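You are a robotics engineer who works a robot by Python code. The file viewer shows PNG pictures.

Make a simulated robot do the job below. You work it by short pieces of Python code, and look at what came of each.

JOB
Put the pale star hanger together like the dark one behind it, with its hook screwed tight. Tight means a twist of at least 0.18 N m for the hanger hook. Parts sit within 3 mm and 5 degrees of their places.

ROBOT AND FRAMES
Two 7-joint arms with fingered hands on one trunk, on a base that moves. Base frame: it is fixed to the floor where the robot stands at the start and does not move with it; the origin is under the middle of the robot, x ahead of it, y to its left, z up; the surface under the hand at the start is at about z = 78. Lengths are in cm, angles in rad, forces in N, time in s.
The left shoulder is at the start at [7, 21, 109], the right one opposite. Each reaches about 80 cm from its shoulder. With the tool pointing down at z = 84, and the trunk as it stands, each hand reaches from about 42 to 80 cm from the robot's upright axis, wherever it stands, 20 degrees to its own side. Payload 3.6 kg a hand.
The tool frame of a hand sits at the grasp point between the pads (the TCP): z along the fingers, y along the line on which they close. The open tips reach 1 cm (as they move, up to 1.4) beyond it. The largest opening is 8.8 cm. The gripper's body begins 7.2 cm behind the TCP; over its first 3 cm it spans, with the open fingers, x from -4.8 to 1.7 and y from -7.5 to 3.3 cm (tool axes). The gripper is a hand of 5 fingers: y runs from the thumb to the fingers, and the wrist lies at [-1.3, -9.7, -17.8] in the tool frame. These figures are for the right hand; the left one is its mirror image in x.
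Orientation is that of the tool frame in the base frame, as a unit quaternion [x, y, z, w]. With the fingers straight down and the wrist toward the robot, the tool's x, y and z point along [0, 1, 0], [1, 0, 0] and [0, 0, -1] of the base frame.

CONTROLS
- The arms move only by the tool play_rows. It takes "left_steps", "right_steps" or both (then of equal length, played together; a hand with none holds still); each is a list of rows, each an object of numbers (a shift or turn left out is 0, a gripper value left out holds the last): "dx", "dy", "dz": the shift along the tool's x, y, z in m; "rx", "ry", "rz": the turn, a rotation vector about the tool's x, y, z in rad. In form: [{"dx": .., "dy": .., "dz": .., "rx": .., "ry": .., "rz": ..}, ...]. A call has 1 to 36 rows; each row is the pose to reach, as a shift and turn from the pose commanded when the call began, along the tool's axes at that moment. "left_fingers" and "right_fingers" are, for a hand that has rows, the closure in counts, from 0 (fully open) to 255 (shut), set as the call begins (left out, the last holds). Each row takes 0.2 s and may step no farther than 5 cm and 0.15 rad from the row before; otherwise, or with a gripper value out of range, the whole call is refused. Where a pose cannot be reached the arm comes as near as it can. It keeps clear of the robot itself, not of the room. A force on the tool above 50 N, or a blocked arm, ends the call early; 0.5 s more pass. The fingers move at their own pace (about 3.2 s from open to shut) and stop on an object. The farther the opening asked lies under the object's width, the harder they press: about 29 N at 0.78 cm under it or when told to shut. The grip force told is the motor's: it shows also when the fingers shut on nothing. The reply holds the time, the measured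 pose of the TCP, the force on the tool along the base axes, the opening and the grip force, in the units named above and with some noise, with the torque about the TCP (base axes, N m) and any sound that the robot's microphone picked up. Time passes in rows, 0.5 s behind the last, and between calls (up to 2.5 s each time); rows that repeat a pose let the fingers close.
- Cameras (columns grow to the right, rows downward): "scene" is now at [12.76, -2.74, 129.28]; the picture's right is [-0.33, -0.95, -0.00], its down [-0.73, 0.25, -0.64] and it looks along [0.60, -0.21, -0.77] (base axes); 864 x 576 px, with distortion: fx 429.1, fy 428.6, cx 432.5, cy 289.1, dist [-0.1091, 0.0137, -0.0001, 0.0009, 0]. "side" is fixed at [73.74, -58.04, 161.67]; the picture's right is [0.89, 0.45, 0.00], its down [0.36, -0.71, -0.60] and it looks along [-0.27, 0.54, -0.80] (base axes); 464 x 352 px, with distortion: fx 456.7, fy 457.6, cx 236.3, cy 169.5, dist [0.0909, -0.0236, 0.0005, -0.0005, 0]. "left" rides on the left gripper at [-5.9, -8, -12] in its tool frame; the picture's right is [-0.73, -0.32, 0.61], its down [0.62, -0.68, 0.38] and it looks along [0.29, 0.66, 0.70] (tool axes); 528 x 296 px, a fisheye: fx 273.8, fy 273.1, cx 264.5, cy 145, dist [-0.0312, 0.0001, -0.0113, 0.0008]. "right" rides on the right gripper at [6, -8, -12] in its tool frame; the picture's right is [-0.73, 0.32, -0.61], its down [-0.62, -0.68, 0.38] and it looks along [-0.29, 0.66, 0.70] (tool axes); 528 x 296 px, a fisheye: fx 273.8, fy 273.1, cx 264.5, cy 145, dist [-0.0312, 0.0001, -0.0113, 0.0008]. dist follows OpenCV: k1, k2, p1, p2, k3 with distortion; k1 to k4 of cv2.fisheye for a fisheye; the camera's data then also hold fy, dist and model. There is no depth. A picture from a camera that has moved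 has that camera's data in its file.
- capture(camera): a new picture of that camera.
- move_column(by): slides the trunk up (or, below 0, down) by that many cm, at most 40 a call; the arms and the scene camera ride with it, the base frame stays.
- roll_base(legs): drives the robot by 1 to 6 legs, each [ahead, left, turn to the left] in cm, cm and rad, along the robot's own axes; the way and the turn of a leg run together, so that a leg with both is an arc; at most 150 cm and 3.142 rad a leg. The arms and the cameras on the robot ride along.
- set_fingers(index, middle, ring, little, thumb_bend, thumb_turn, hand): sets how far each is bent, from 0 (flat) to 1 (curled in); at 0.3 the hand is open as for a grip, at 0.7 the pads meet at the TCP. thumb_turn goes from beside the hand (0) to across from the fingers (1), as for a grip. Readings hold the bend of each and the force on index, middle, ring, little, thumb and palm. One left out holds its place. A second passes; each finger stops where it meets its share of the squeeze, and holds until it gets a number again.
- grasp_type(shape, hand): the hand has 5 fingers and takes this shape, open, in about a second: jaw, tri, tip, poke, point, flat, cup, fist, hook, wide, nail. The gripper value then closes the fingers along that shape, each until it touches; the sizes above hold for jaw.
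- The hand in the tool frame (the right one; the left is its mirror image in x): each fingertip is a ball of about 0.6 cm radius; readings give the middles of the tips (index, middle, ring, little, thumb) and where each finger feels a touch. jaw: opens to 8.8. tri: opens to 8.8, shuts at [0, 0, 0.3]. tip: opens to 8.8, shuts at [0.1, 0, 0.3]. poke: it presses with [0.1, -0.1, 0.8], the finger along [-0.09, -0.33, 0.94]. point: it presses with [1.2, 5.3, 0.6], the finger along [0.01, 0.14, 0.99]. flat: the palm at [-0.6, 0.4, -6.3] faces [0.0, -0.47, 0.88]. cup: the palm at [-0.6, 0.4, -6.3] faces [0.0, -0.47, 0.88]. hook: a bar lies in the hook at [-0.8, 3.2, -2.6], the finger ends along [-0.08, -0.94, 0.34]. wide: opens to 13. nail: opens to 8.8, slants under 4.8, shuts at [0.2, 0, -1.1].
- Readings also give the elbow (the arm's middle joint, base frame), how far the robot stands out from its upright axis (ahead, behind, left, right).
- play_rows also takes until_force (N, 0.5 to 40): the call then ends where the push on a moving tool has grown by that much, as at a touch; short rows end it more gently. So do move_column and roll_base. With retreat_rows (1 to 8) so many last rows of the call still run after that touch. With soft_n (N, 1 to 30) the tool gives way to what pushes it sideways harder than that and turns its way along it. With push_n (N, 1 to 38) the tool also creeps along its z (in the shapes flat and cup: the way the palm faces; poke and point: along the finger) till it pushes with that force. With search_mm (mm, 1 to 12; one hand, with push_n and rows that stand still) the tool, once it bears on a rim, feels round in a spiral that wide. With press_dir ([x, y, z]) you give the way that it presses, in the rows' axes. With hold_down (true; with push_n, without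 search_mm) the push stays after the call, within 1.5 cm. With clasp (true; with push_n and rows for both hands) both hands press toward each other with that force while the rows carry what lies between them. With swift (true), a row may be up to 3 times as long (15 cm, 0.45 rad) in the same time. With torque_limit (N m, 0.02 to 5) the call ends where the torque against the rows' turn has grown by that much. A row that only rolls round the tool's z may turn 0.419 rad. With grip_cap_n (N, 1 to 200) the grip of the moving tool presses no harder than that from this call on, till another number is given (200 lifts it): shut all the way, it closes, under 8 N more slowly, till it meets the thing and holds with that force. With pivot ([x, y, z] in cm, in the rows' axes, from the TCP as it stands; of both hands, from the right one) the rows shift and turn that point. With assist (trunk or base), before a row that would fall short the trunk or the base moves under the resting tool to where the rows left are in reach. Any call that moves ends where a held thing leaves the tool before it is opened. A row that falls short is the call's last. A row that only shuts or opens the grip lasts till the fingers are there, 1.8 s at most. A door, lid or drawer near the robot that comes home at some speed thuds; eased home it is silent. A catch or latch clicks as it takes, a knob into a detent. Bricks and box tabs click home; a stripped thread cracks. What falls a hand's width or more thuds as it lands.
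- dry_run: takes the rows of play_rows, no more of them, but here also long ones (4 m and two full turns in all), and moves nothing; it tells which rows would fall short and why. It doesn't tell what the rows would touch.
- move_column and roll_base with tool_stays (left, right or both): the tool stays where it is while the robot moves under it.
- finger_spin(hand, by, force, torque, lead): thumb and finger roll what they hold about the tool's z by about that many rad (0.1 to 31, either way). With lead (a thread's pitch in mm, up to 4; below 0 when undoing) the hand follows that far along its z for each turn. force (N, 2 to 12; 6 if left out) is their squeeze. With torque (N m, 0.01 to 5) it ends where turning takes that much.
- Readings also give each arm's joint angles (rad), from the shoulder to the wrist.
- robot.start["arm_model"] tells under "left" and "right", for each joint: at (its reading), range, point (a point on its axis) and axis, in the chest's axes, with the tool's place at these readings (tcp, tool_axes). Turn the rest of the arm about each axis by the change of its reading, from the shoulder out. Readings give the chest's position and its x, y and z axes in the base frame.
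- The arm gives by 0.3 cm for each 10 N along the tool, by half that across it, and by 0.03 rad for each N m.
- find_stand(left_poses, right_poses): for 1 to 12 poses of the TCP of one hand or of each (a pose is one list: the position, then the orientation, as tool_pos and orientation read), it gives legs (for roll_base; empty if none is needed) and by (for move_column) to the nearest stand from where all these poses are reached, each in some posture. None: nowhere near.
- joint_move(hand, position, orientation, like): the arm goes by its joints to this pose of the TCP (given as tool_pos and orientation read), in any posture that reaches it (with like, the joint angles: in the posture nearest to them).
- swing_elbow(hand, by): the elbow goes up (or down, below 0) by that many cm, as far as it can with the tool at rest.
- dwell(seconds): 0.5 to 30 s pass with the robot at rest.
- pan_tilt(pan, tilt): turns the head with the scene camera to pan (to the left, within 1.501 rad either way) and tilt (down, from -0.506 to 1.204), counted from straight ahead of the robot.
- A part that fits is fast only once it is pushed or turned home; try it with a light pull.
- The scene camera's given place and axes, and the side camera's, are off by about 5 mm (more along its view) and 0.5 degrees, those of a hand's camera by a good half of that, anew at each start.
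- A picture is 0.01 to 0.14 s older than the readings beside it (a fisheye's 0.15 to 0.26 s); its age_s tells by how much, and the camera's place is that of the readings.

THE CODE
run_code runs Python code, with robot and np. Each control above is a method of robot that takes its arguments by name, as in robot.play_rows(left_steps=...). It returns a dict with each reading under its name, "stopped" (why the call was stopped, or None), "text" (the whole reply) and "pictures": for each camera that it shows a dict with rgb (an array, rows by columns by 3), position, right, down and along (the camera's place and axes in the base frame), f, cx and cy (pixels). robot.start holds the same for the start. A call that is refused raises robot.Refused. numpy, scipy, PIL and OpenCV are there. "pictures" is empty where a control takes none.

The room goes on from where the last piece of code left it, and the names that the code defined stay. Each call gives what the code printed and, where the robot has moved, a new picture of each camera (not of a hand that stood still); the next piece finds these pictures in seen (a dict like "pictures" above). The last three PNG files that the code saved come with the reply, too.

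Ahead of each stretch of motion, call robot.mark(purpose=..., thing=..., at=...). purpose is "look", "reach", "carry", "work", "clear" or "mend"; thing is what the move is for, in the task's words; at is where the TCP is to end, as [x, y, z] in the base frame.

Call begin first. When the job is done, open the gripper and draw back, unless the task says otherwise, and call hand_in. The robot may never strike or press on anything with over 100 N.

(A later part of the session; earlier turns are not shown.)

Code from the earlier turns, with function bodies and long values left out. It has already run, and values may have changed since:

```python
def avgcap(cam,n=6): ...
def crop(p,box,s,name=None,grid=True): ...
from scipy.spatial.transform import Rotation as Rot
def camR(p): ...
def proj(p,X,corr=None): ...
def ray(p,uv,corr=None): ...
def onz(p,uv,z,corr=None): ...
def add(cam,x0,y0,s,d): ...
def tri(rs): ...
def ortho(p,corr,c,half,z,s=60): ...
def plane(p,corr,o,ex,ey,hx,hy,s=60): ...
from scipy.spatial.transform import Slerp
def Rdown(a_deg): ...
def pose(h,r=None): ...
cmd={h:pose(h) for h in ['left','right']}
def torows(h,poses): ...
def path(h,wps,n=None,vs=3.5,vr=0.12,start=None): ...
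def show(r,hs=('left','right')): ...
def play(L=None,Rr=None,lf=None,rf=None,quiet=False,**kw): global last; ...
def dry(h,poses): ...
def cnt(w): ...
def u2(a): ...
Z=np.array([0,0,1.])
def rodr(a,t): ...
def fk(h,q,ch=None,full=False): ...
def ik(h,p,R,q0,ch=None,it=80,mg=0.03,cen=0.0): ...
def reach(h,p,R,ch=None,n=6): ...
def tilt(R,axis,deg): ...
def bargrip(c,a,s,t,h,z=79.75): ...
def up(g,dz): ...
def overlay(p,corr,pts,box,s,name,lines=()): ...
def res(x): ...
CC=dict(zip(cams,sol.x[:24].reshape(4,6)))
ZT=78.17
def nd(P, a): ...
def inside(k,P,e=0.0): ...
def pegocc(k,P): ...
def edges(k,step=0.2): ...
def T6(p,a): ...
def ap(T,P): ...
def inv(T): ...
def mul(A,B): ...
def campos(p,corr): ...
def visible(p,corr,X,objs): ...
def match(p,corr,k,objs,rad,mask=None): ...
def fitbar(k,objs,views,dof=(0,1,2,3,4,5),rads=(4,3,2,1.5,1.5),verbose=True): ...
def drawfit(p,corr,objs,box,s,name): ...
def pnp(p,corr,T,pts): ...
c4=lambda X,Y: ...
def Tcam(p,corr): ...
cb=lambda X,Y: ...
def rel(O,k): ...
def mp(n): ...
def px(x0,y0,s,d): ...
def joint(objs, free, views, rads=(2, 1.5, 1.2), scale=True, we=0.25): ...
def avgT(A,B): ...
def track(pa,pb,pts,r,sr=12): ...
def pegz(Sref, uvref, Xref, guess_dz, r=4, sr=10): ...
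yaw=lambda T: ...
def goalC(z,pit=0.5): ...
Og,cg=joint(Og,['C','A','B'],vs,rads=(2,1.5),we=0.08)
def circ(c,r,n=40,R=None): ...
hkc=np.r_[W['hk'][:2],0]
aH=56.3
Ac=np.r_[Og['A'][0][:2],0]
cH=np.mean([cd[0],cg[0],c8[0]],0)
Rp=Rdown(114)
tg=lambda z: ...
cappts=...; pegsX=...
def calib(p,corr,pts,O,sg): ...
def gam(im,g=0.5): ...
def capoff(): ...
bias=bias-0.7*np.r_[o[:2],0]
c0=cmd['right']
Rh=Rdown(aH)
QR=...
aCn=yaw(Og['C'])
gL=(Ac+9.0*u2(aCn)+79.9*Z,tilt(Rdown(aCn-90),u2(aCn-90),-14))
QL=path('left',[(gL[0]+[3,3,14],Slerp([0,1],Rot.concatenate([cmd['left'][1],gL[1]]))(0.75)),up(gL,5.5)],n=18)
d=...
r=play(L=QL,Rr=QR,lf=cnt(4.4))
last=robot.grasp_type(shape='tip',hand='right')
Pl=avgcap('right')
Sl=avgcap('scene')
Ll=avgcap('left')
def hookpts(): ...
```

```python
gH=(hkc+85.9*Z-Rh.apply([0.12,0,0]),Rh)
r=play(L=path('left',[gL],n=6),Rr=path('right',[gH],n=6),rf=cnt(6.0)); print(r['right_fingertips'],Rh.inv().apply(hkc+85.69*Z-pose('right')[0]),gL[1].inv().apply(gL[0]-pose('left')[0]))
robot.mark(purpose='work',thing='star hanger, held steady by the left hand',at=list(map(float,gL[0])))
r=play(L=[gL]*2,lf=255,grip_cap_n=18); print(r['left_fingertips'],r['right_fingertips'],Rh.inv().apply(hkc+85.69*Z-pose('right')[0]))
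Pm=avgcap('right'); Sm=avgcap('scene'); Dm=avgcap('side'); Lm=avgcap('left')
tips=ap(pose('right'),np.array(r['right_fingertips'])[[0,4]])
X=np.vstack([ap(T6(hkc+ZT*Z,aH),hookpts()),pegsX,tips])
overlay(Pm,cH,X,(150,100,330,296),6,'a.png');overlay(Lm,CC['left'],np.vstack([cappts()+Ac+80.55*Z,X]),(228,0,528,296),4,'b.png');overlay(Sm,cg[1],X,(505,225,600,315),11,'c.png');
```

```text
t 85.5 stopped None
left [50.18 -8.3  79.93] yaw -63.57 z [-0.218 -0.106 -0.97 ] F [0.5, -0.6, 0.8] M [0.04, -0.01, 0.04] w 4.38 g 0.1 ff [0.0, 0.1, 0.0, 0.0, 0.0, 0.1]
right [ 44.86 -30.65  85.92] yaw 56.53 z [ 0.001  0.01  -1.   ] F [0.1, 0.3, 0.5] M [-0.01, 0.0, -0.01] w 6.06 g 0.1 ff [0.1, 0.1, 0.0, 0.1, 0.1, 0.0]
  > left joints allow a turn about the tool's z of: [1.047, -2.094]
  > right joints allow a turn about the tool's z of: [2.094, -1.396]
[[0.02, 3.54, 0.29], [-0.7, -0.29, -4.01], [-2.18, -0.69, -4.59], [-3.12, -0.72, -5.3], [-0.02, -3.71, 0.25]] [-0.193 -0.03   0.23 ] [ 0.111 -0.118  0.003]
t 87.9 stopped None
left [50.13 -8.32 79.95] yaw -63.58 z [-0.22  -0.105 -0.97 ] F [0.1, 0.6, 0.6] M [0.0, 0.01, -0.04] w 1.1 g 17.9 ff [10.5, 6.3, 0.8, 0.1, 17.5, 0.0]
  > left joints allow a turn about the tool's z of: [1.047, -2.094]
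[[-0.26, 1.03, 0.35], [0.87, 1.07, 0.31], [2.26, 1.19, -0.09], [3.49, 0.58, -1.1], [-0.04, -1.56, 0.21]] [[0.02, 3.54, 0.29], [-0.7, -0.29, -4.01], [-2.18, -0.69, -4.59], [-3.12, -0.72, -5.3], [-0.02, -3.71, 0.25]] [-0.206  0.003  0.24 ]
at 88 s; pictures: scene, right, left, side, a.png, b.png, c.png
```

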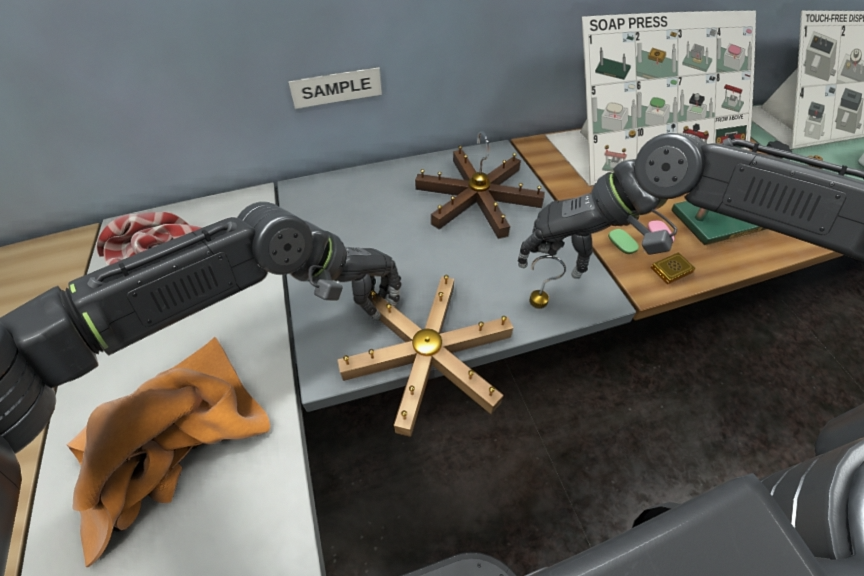

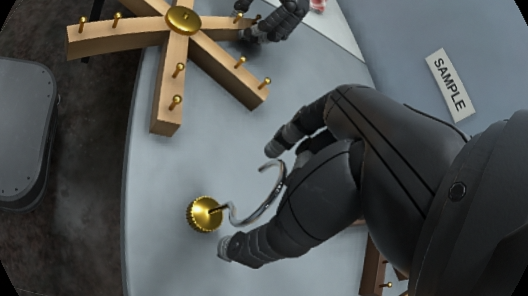

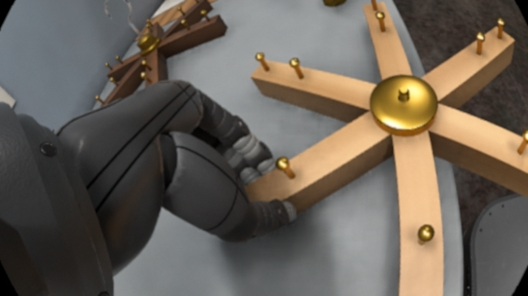

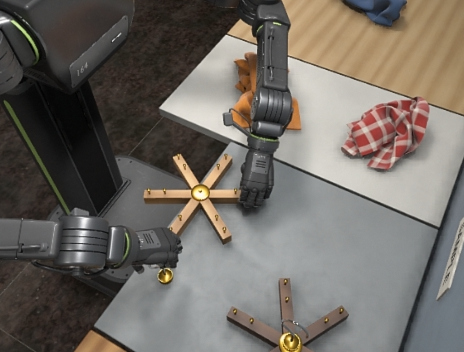

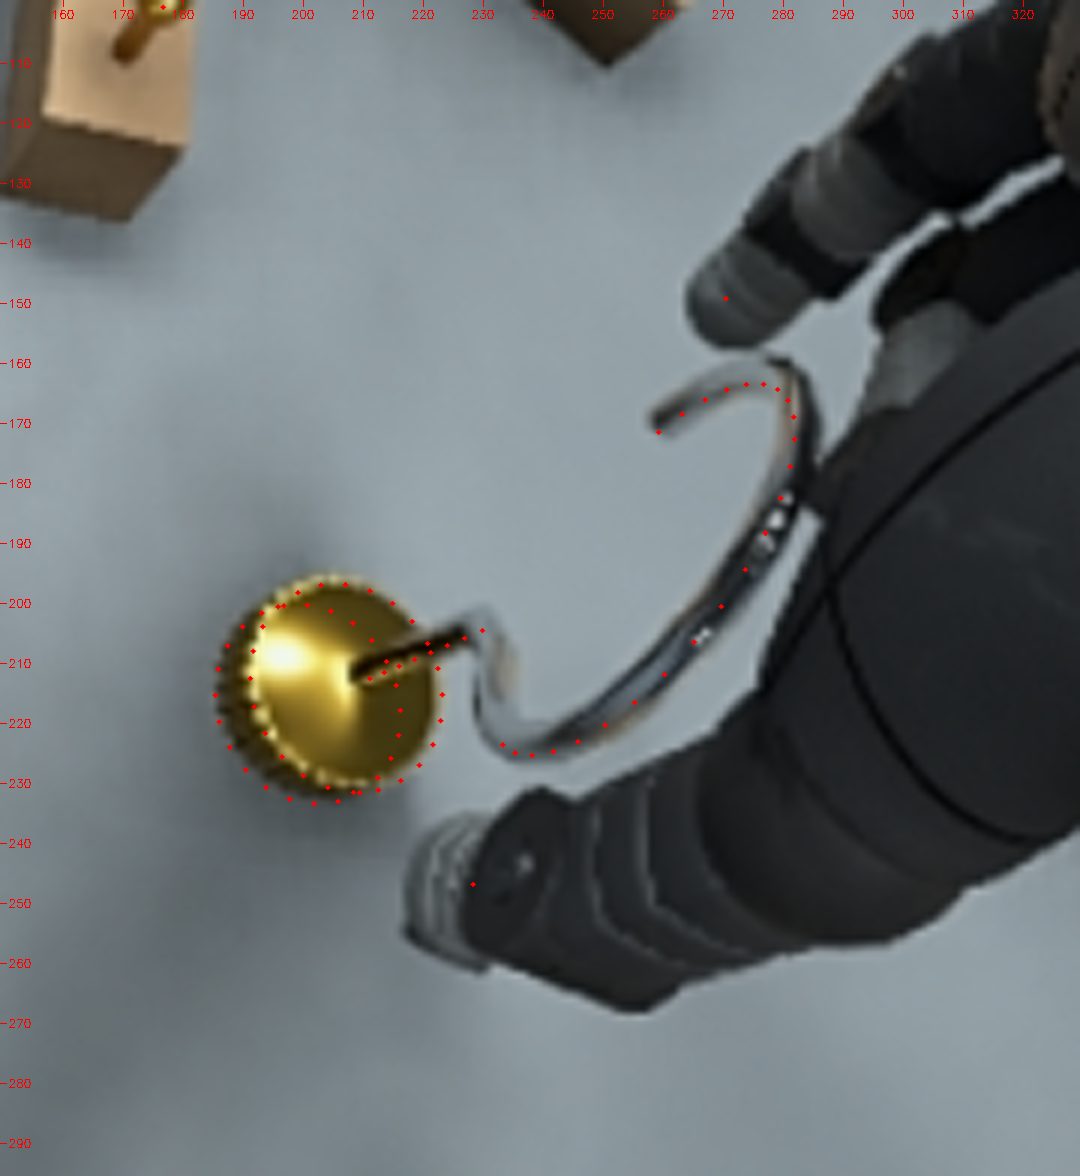

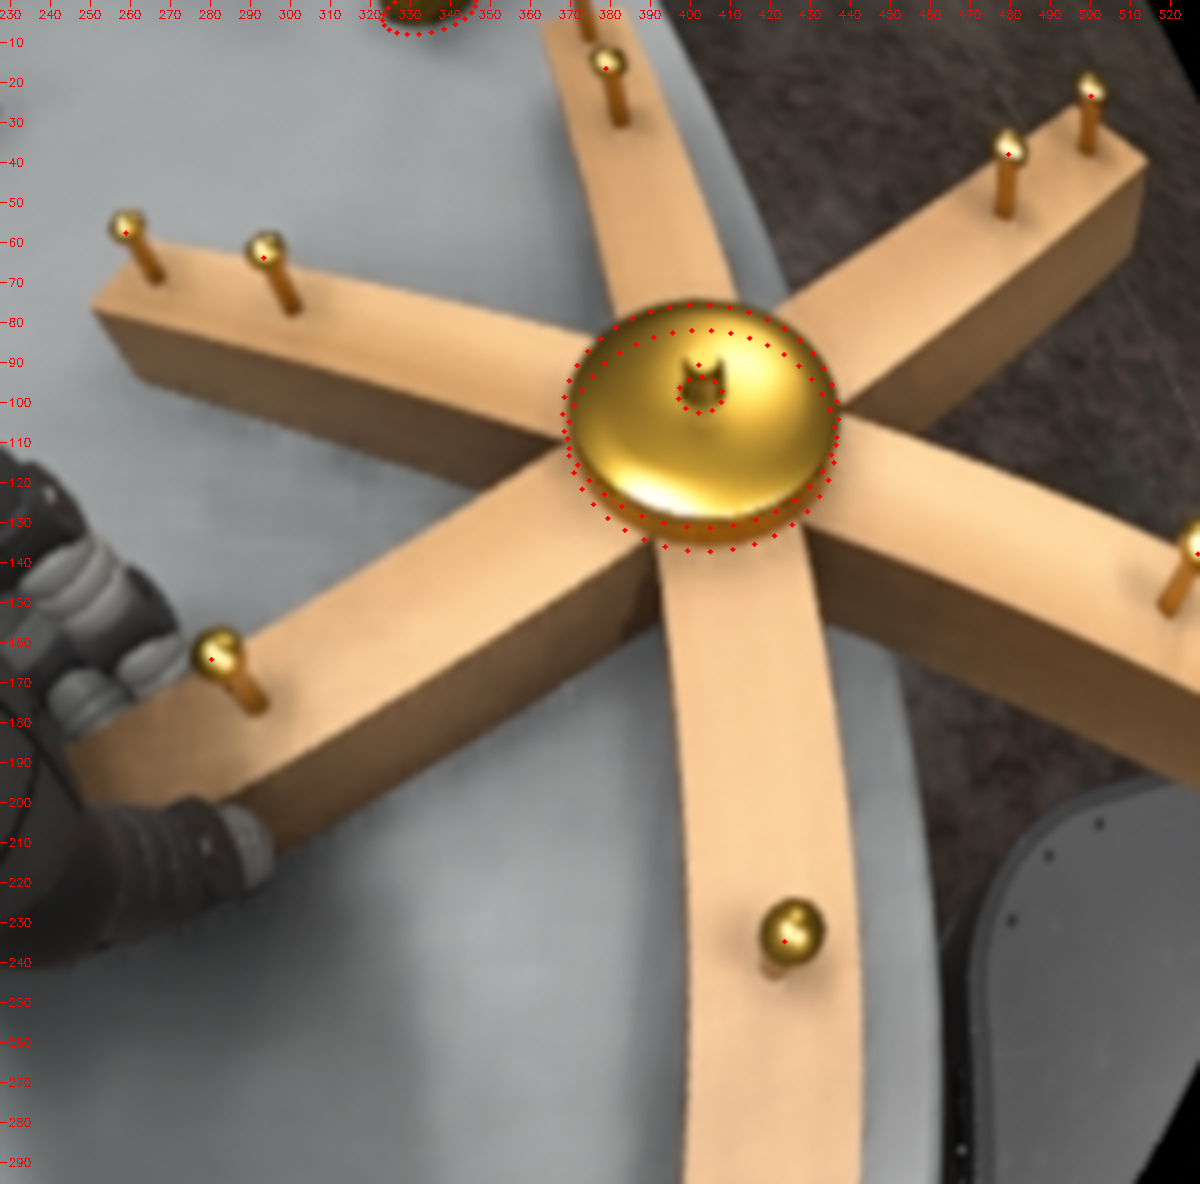

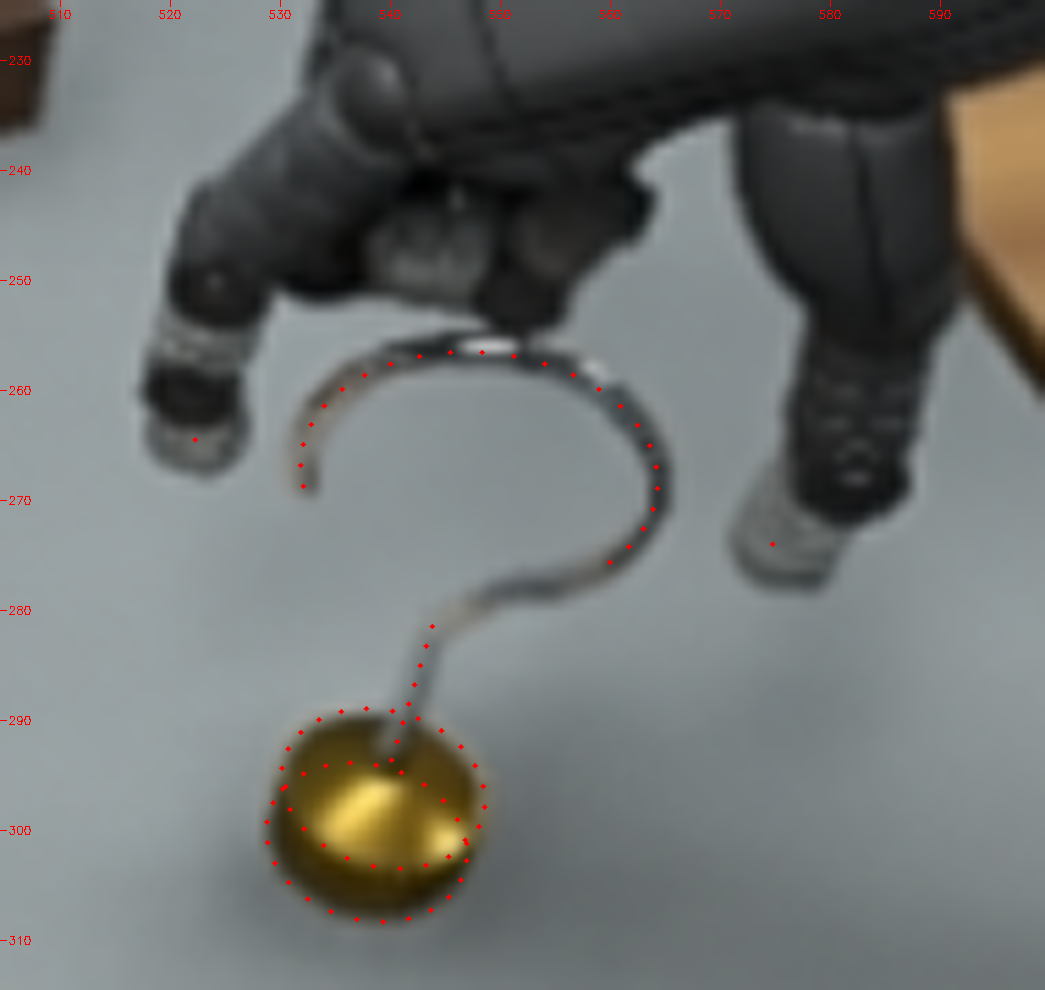

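```python
robot.mark(purpose='reach',thing='hanger hook',at=list(map(float,hkc+85.9*Z)))
def hoff(c): return pose('right')[1].inv().apply(c-pose('right')[0])
for i in range(3):
    o=hoff(hkc+85.69*Z)-[0.03,-0.08,0.2]; print(o)
    if abs(o[0])<0.09 and abs(o[1])<0.2: break
    c0=cmd['right']; r=play(Rr=[(c0[0]+Rh.apply(o*[0.9,0.7,0]),Rh)],quiet=True)
o=hoff(hkc+85.69*Z)-[0.03,-0.08,0.2]
if abs(o[0])<0.12:
    r=play(Rr=[cmd['right']]*2,rf=255,grip_cap_n=7); print(r['right_fingertips'],hoff(hkc+85.69*Z))
Pn=avgcap('right'); Sn=avgcap('scene')
tips=ap(pose('right'),np.array(r['right_fingertips'])[[0,4]])
X=np.vstack([ap(T6(hkc+ZT*Z,aH),hookpts()),pegsX,tips])
overlay(Pn,cH,X,(150,100,330,296),6,'a.png');overlay(Sn,cg[1],X,(505,225,600,315),11,'c.png');
```

```text
[-0.238  0.08   0.039]
[-0.032  0.065  0.02 ]
t 90.5 stopped None
right [ 45.04 -30.78  85.94] yaw 56.53 z [ 0.001  0.01  -1.   ] F [0.6, -0.2, 0.5] M [-0.02, 0.01, 0.01] w 3.9 g 3.5 ff [4.2, 0.0, 0.0, 0.0, 3.7, 0.0]
  > right joints allow a turn about the tool's z of: [2.094, -1.396]
[[-0.01, 2.39, 0.3], [-0.71, -0.24, -4.74], [-2.02, -0.63, -5.15], [-2.98, -0.65, -5.81], [0.01, -2.85, 0.25]] [ 0.028 -0.024  0.25 ]
at 90 s; pictures: scene, right, side, a.png, c.png
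```

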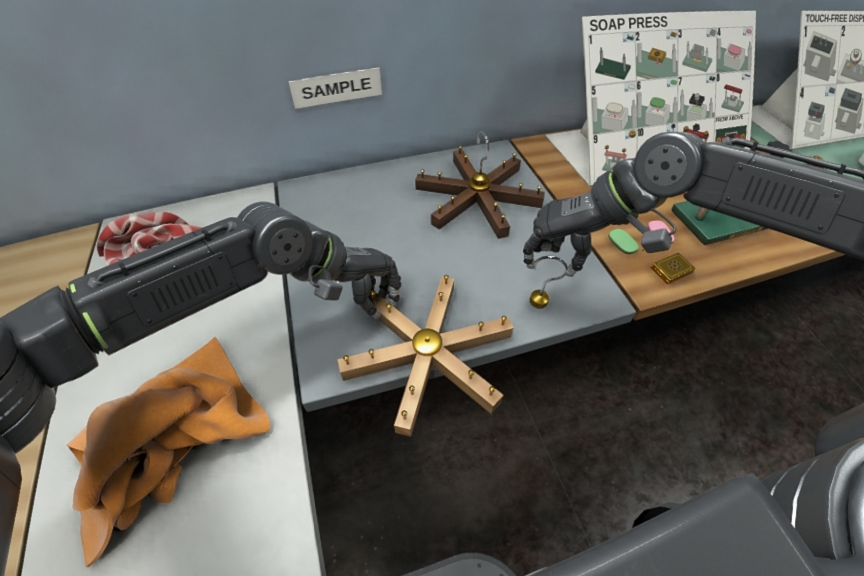

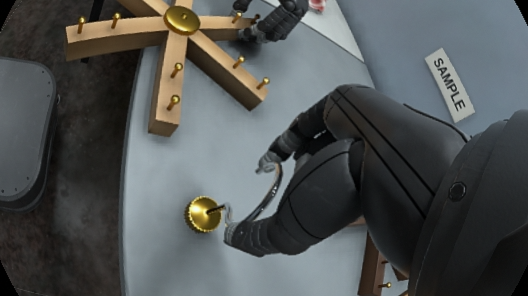

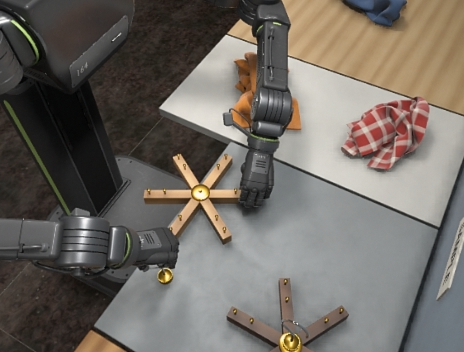

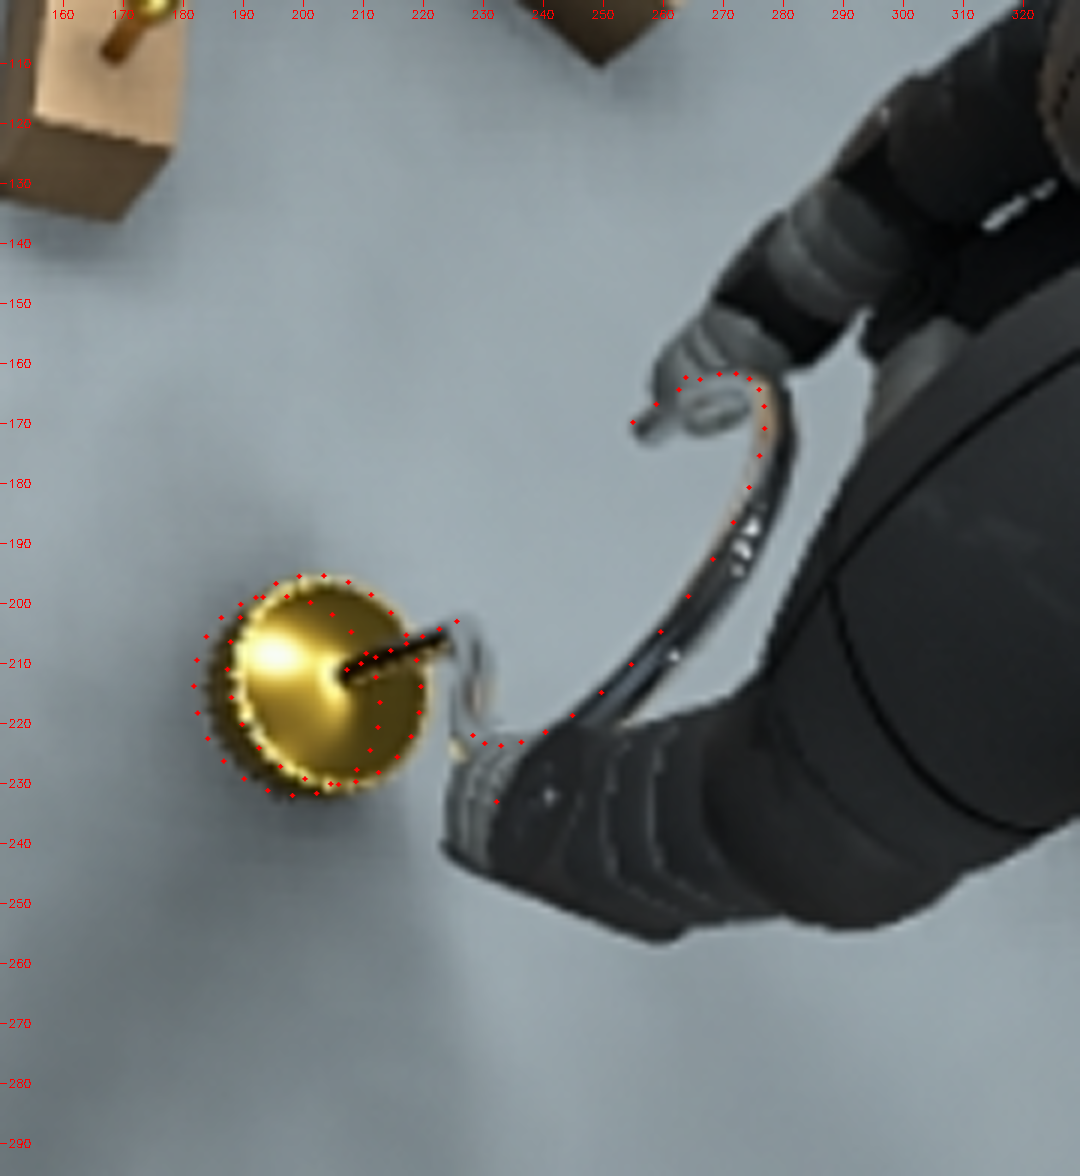

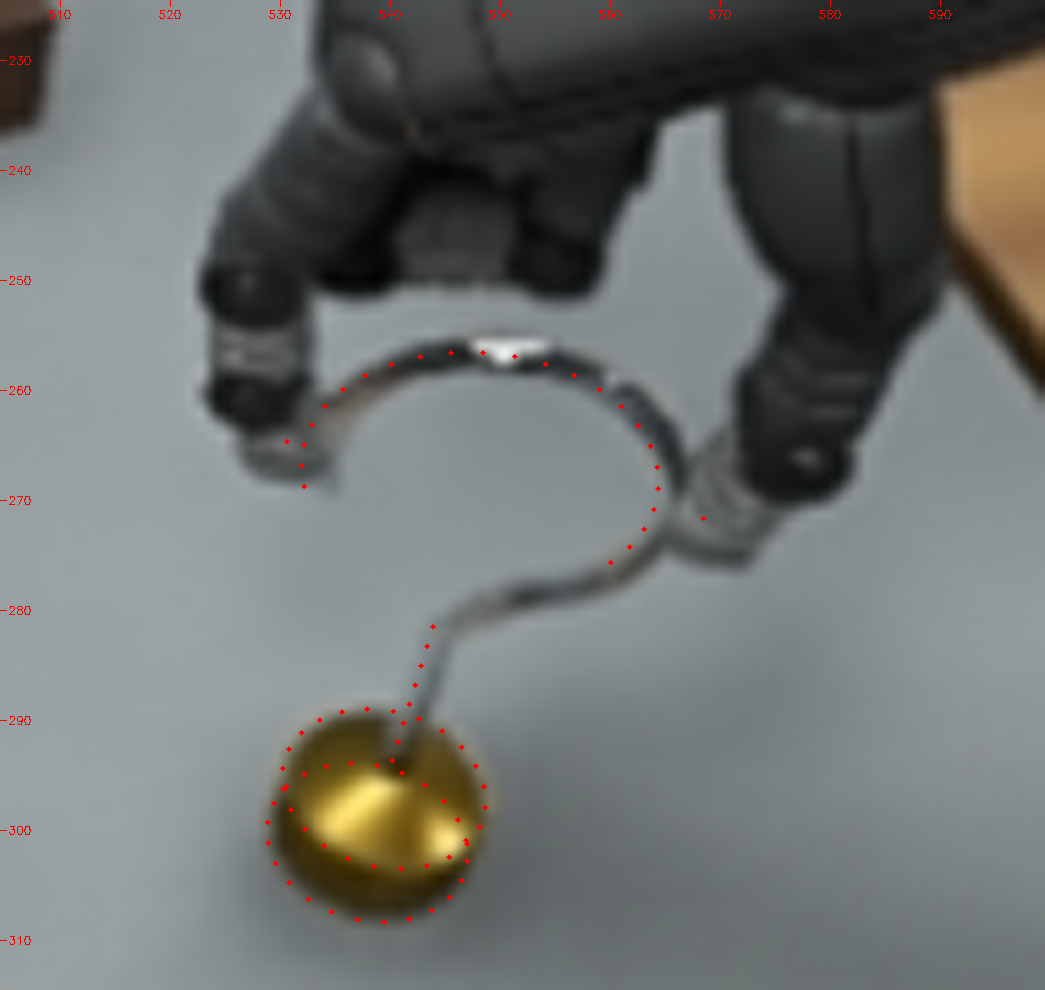

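```python
last=robot.dwell(seconds=0.8); r=last; show(r,['right']); print(r['right_fingertips']); print([l for l in r['text'].split('\n') if 'touch' in l])
Pn=avgcap('right'); Sn=avgcap('scene')
tips=ap(pose('right'),np.array(r['right_fingertips'])[[0,4]])
X=np.vstack([ap(T6(hkc+ZT*Z,aH),hookpts()),pegsX,tips])
overlay(Pn,cH,X,(150,100,330,296),6,'a.png');overlay(Sn,cg[1],X,(505,225,600,315),11,'c.png');
```

```text
t 91.3 stopped None
right [ 45.04 -30.77  85.93] yaw 56.53 z [ 0.001  0.01  -1.   ] F [0.7, 1.2, 0.4] M [0.01, -0.02, -0.01] w 3.98 g 2.6 ff [3.8, 0.0, 0.1, 0.0, 3.4, 0.1]
[[-0.01, 2.39, 0.3], [-0.68, -0.32, -4.67], [-2.04, -0.63, -5.16], [-3.09, -0.66, -5.53], [0.01, -2.87, 0.16]]
['left_touch: [[-0.2, 0.72, 0.32], [0.8, 0.66, 0.34], [2.38, 0.71, -0.02], -, [0.06, -1.36, 0.22]]', 'right_touch: [[-0.07, 1.94, 0.35], -, -, -, [0.15, -2.54, 0.29]]']
at 91 s; pictures: scene, side, a.png, c.png
```

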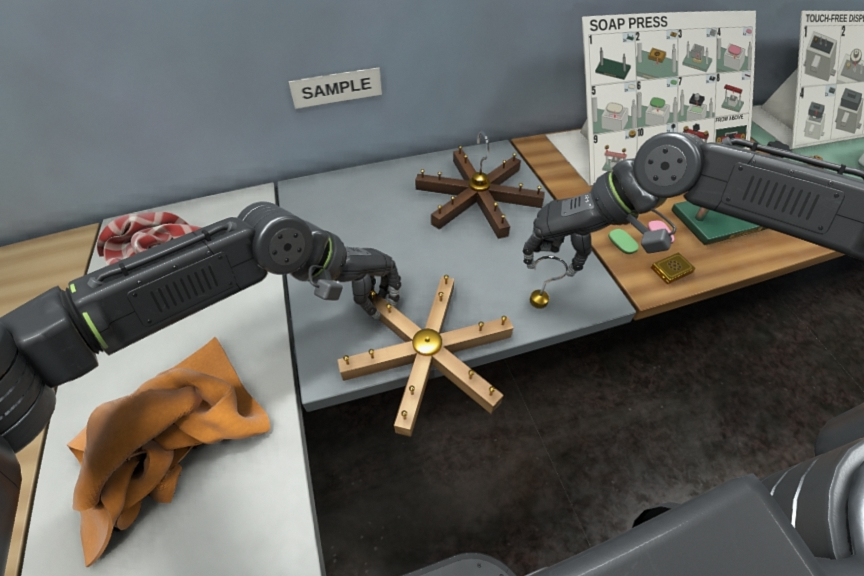

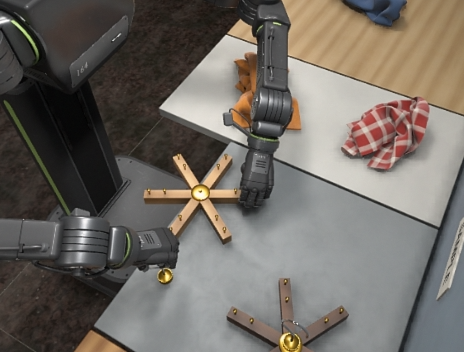

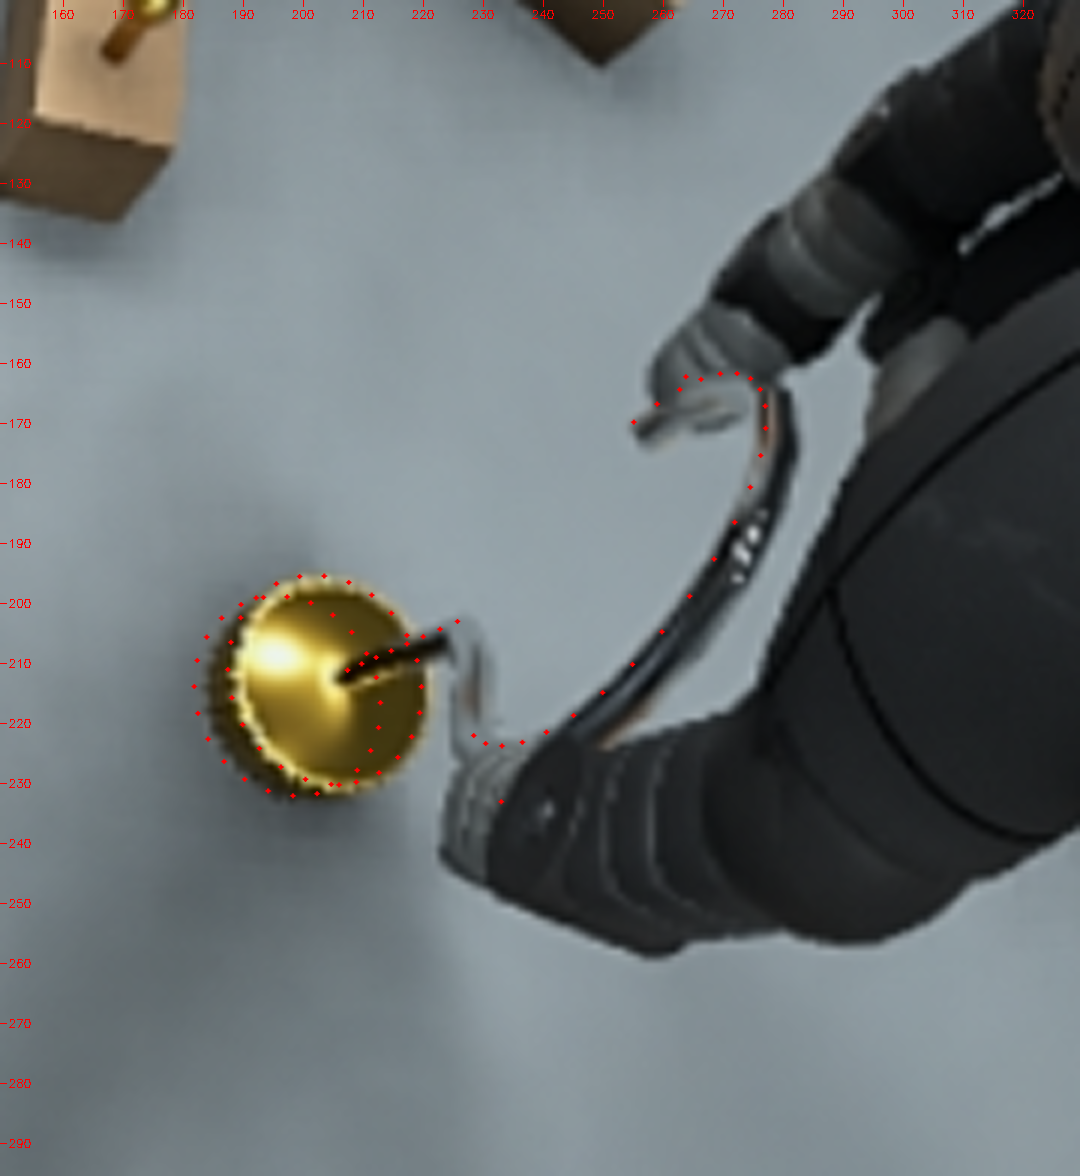

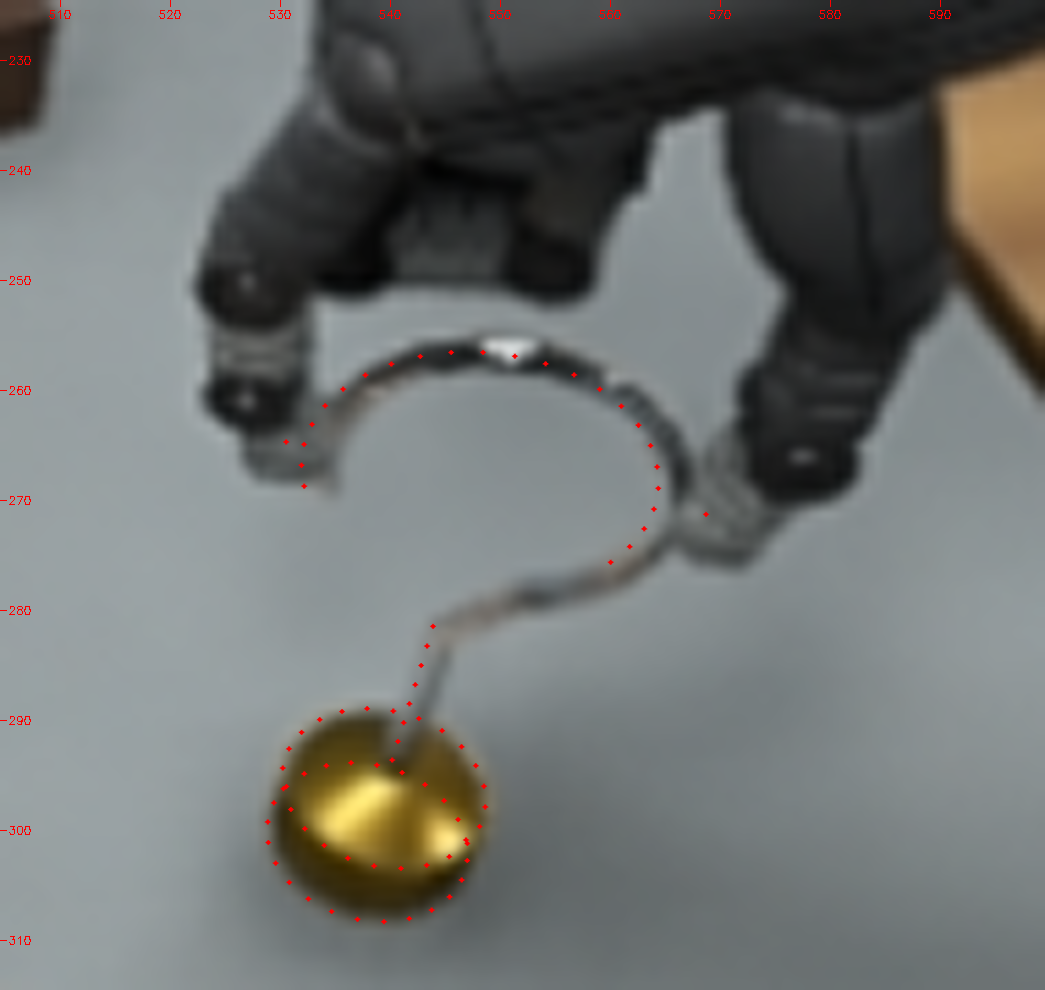

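```python
robot.mark(purpose='carry',thing='hanger hook onto the stud',at=list(map(float,Ac+89.7*Z)))
c0=cmd['right']
r=play(Rr=[(c0[0]+dz*Z,c0[1]) for dz in (0.2,0.5,0.9,1.2,1.2)]); print(r['right_fingertips'],r['right_touch'])
Po=avgcap('right'); So=avgcap('scene')
tips=ap(pose('right'),np.array(r['right_fingertips'])[[0,4]])
X=np.vstack([ap(T6(hkc+(ZT+1.2)*Z,aH),hookpts()),pegsX,tips])
overlay(Po,cH,X,(150,100,330,296),6,'a.png');overlay(So,cg[1],X,(505,225,600,315),11,'c.png');
```

```text
t 92.8 stopped None
right [ 45.05 -30.76  87.09] yaw 56.53 z [ 0.001  0.01  -1.   ] F [-0.5, -0.4, -0.8] M [-0.02, -0.03, -0.04] w 3.85 g 6.9 ff [6.3, 0.0, 0.1, 0.1, 6.2, 0.0]
  > right joints allow a turn about the tool's z of: [2.094, -1.222]
[[0.05, 2.24, 0.37], [-0.68, -0.22, -4.84], [-2.1, -0.36, -5.37], [-3.05, -0.49, -5.77], [0.04, -2.91, 0.32]] [[0.1, 2.02, 0.41], None, None, None, [0.14, -2.43, 0.3]]
at 93 s; pictures: scene, right, side, a.png, c.png
```

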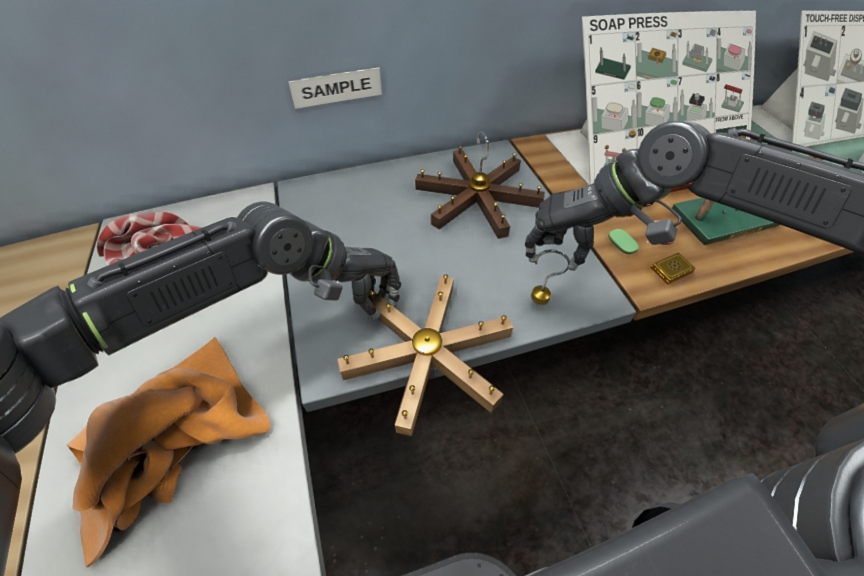

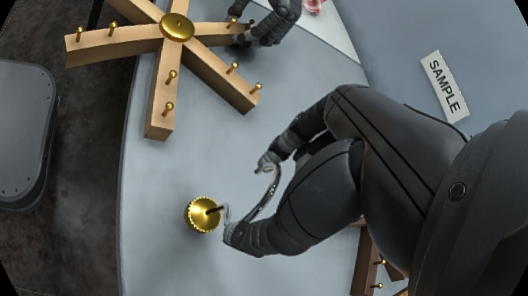

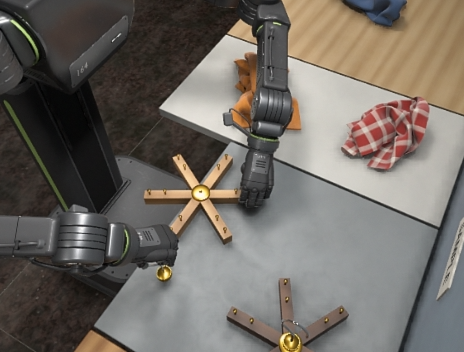

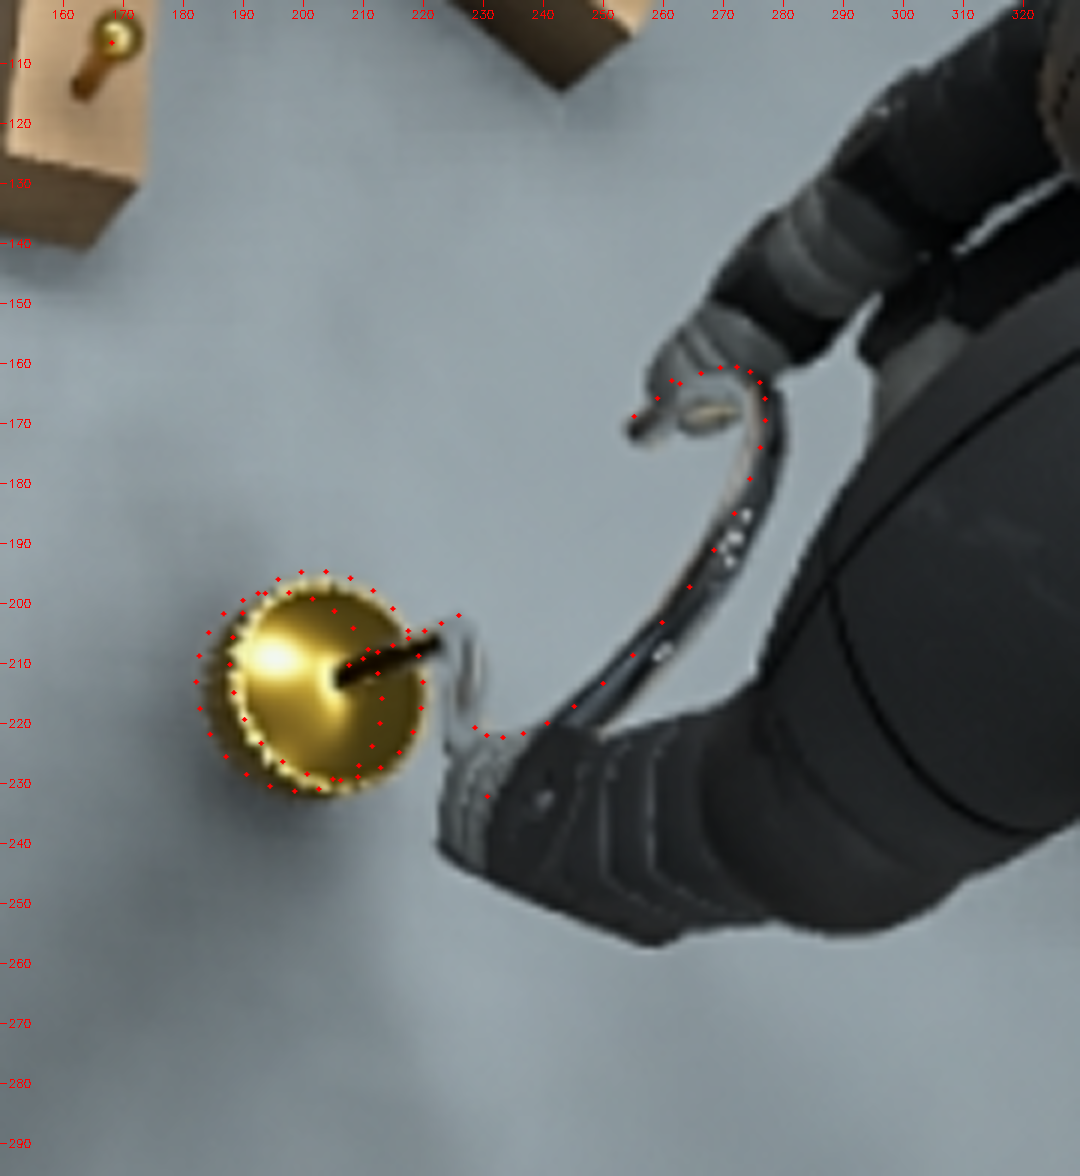

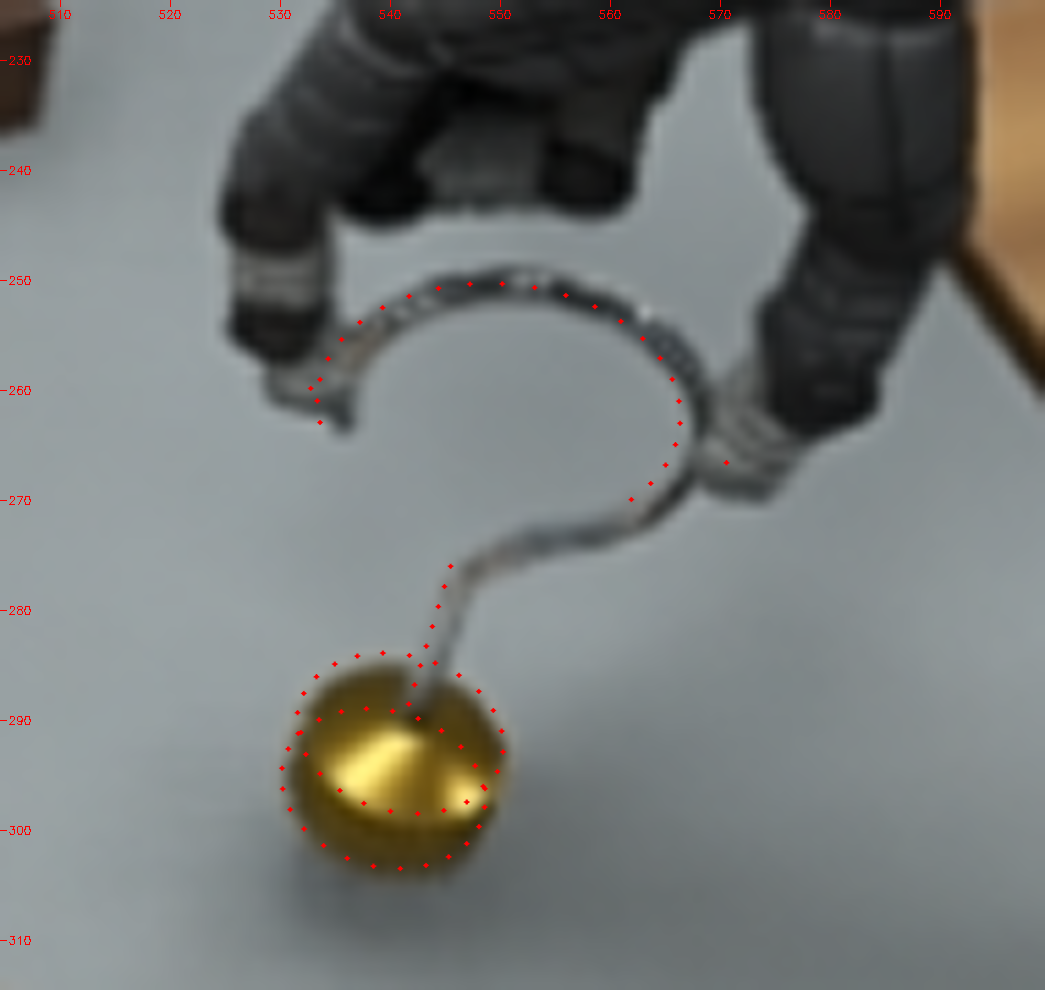

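```python
Hin=(np.array([0.05,-0.08,7.82]),Rot.from_matrix(np.c_[[0,1,0],[1,0,0],[0,0,-1.]]))   # hook frame in the tool
Hin=(Hin[0],Rot.from_rotvec([np.radians(-1.4),0,0])*Hin[1]); print(ap(Hin,[0,0,7.52]))
def tool4hook(p,a): return mul(T6(p,a),inv(Hin))
Q=path('right',[tool4hook(hkc+[0,0.5,82.6],60),tool4hook([44.3,-22,84.6],100),tool4hook(Ac+[0.3,-1.2,84.2],140),tool4hook(Ac+83.0*Z,145)],n=24); Q+=[Q[-1]]*2
d=dry('right',Q+[tool4hook(Ac+81.8*Z,a) for a in (145,100,55,10,-35,10,55,100,145)])
if 'every row' in d['text']:
    r=play(Rr=Q); print(r['right_fingertips'],r['right_touch'],r['right_joint angles'],cmd['right'][0])
    Pp=avgcap('right'); Sp=avgcap('scene'); Lp=avgcap('left'); Dp=avgcap('side')
    TH=mul(pose('right'),Hin); X=np.vstack([ap(TH,hookpts()),pegsX])
    overlay(Pp,cH,X,(70,60,340,296),4,'a.png');overlay(Lp,CC['left'],X,(228,0,528,296),4,'b.png');overlay(Sp,cg[1],X,(330,265,530,440),6,'c.png');
```

```text
[ 0.05  -0.264  0.302]
every row is in reach
right fingertips at the last pose, as now bent (base frame): [[39.8, -10.6, 89.2], [42.1, -11.4, 94.4], [43.1, -10.4, 94.9], [43.7, -9.6, 95.3], [44.0, -13.5, 89.3]]
t 98.5 stopped None
right [ 41.65 -11.97  90.72] yaw 145.28 z [ 0.024 -0.012 -1.   ] F [-0.2, -0.2, -0.1] M [0.04, 0.01, -0.01] w 3.77 g 6.9 ff [6.5, 0.0, 0.1, 0.1, 6.4, 0.1]
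  > right joints allow a turn about the tool's z of: [1.396, -0.698]
[[0.05, 2.24, 0.37], [-0.71, -0.21, -4.9], [-2.09, -0.35, -5.48], [-3.09, -0.59, -5.86], [-0.01, -2.83, 0.29]] [[0.06, 1.95, 0.41], None, None, None, [0.02, -2.43, 0.4]] [1.864, 0.689, -1.965, 1.752, 2.393, -1.356, -1.686] [ 41.976 -11.968  90.816]
at 99 s; pictures: scene, right, side, a.png, b.png, c.png
```

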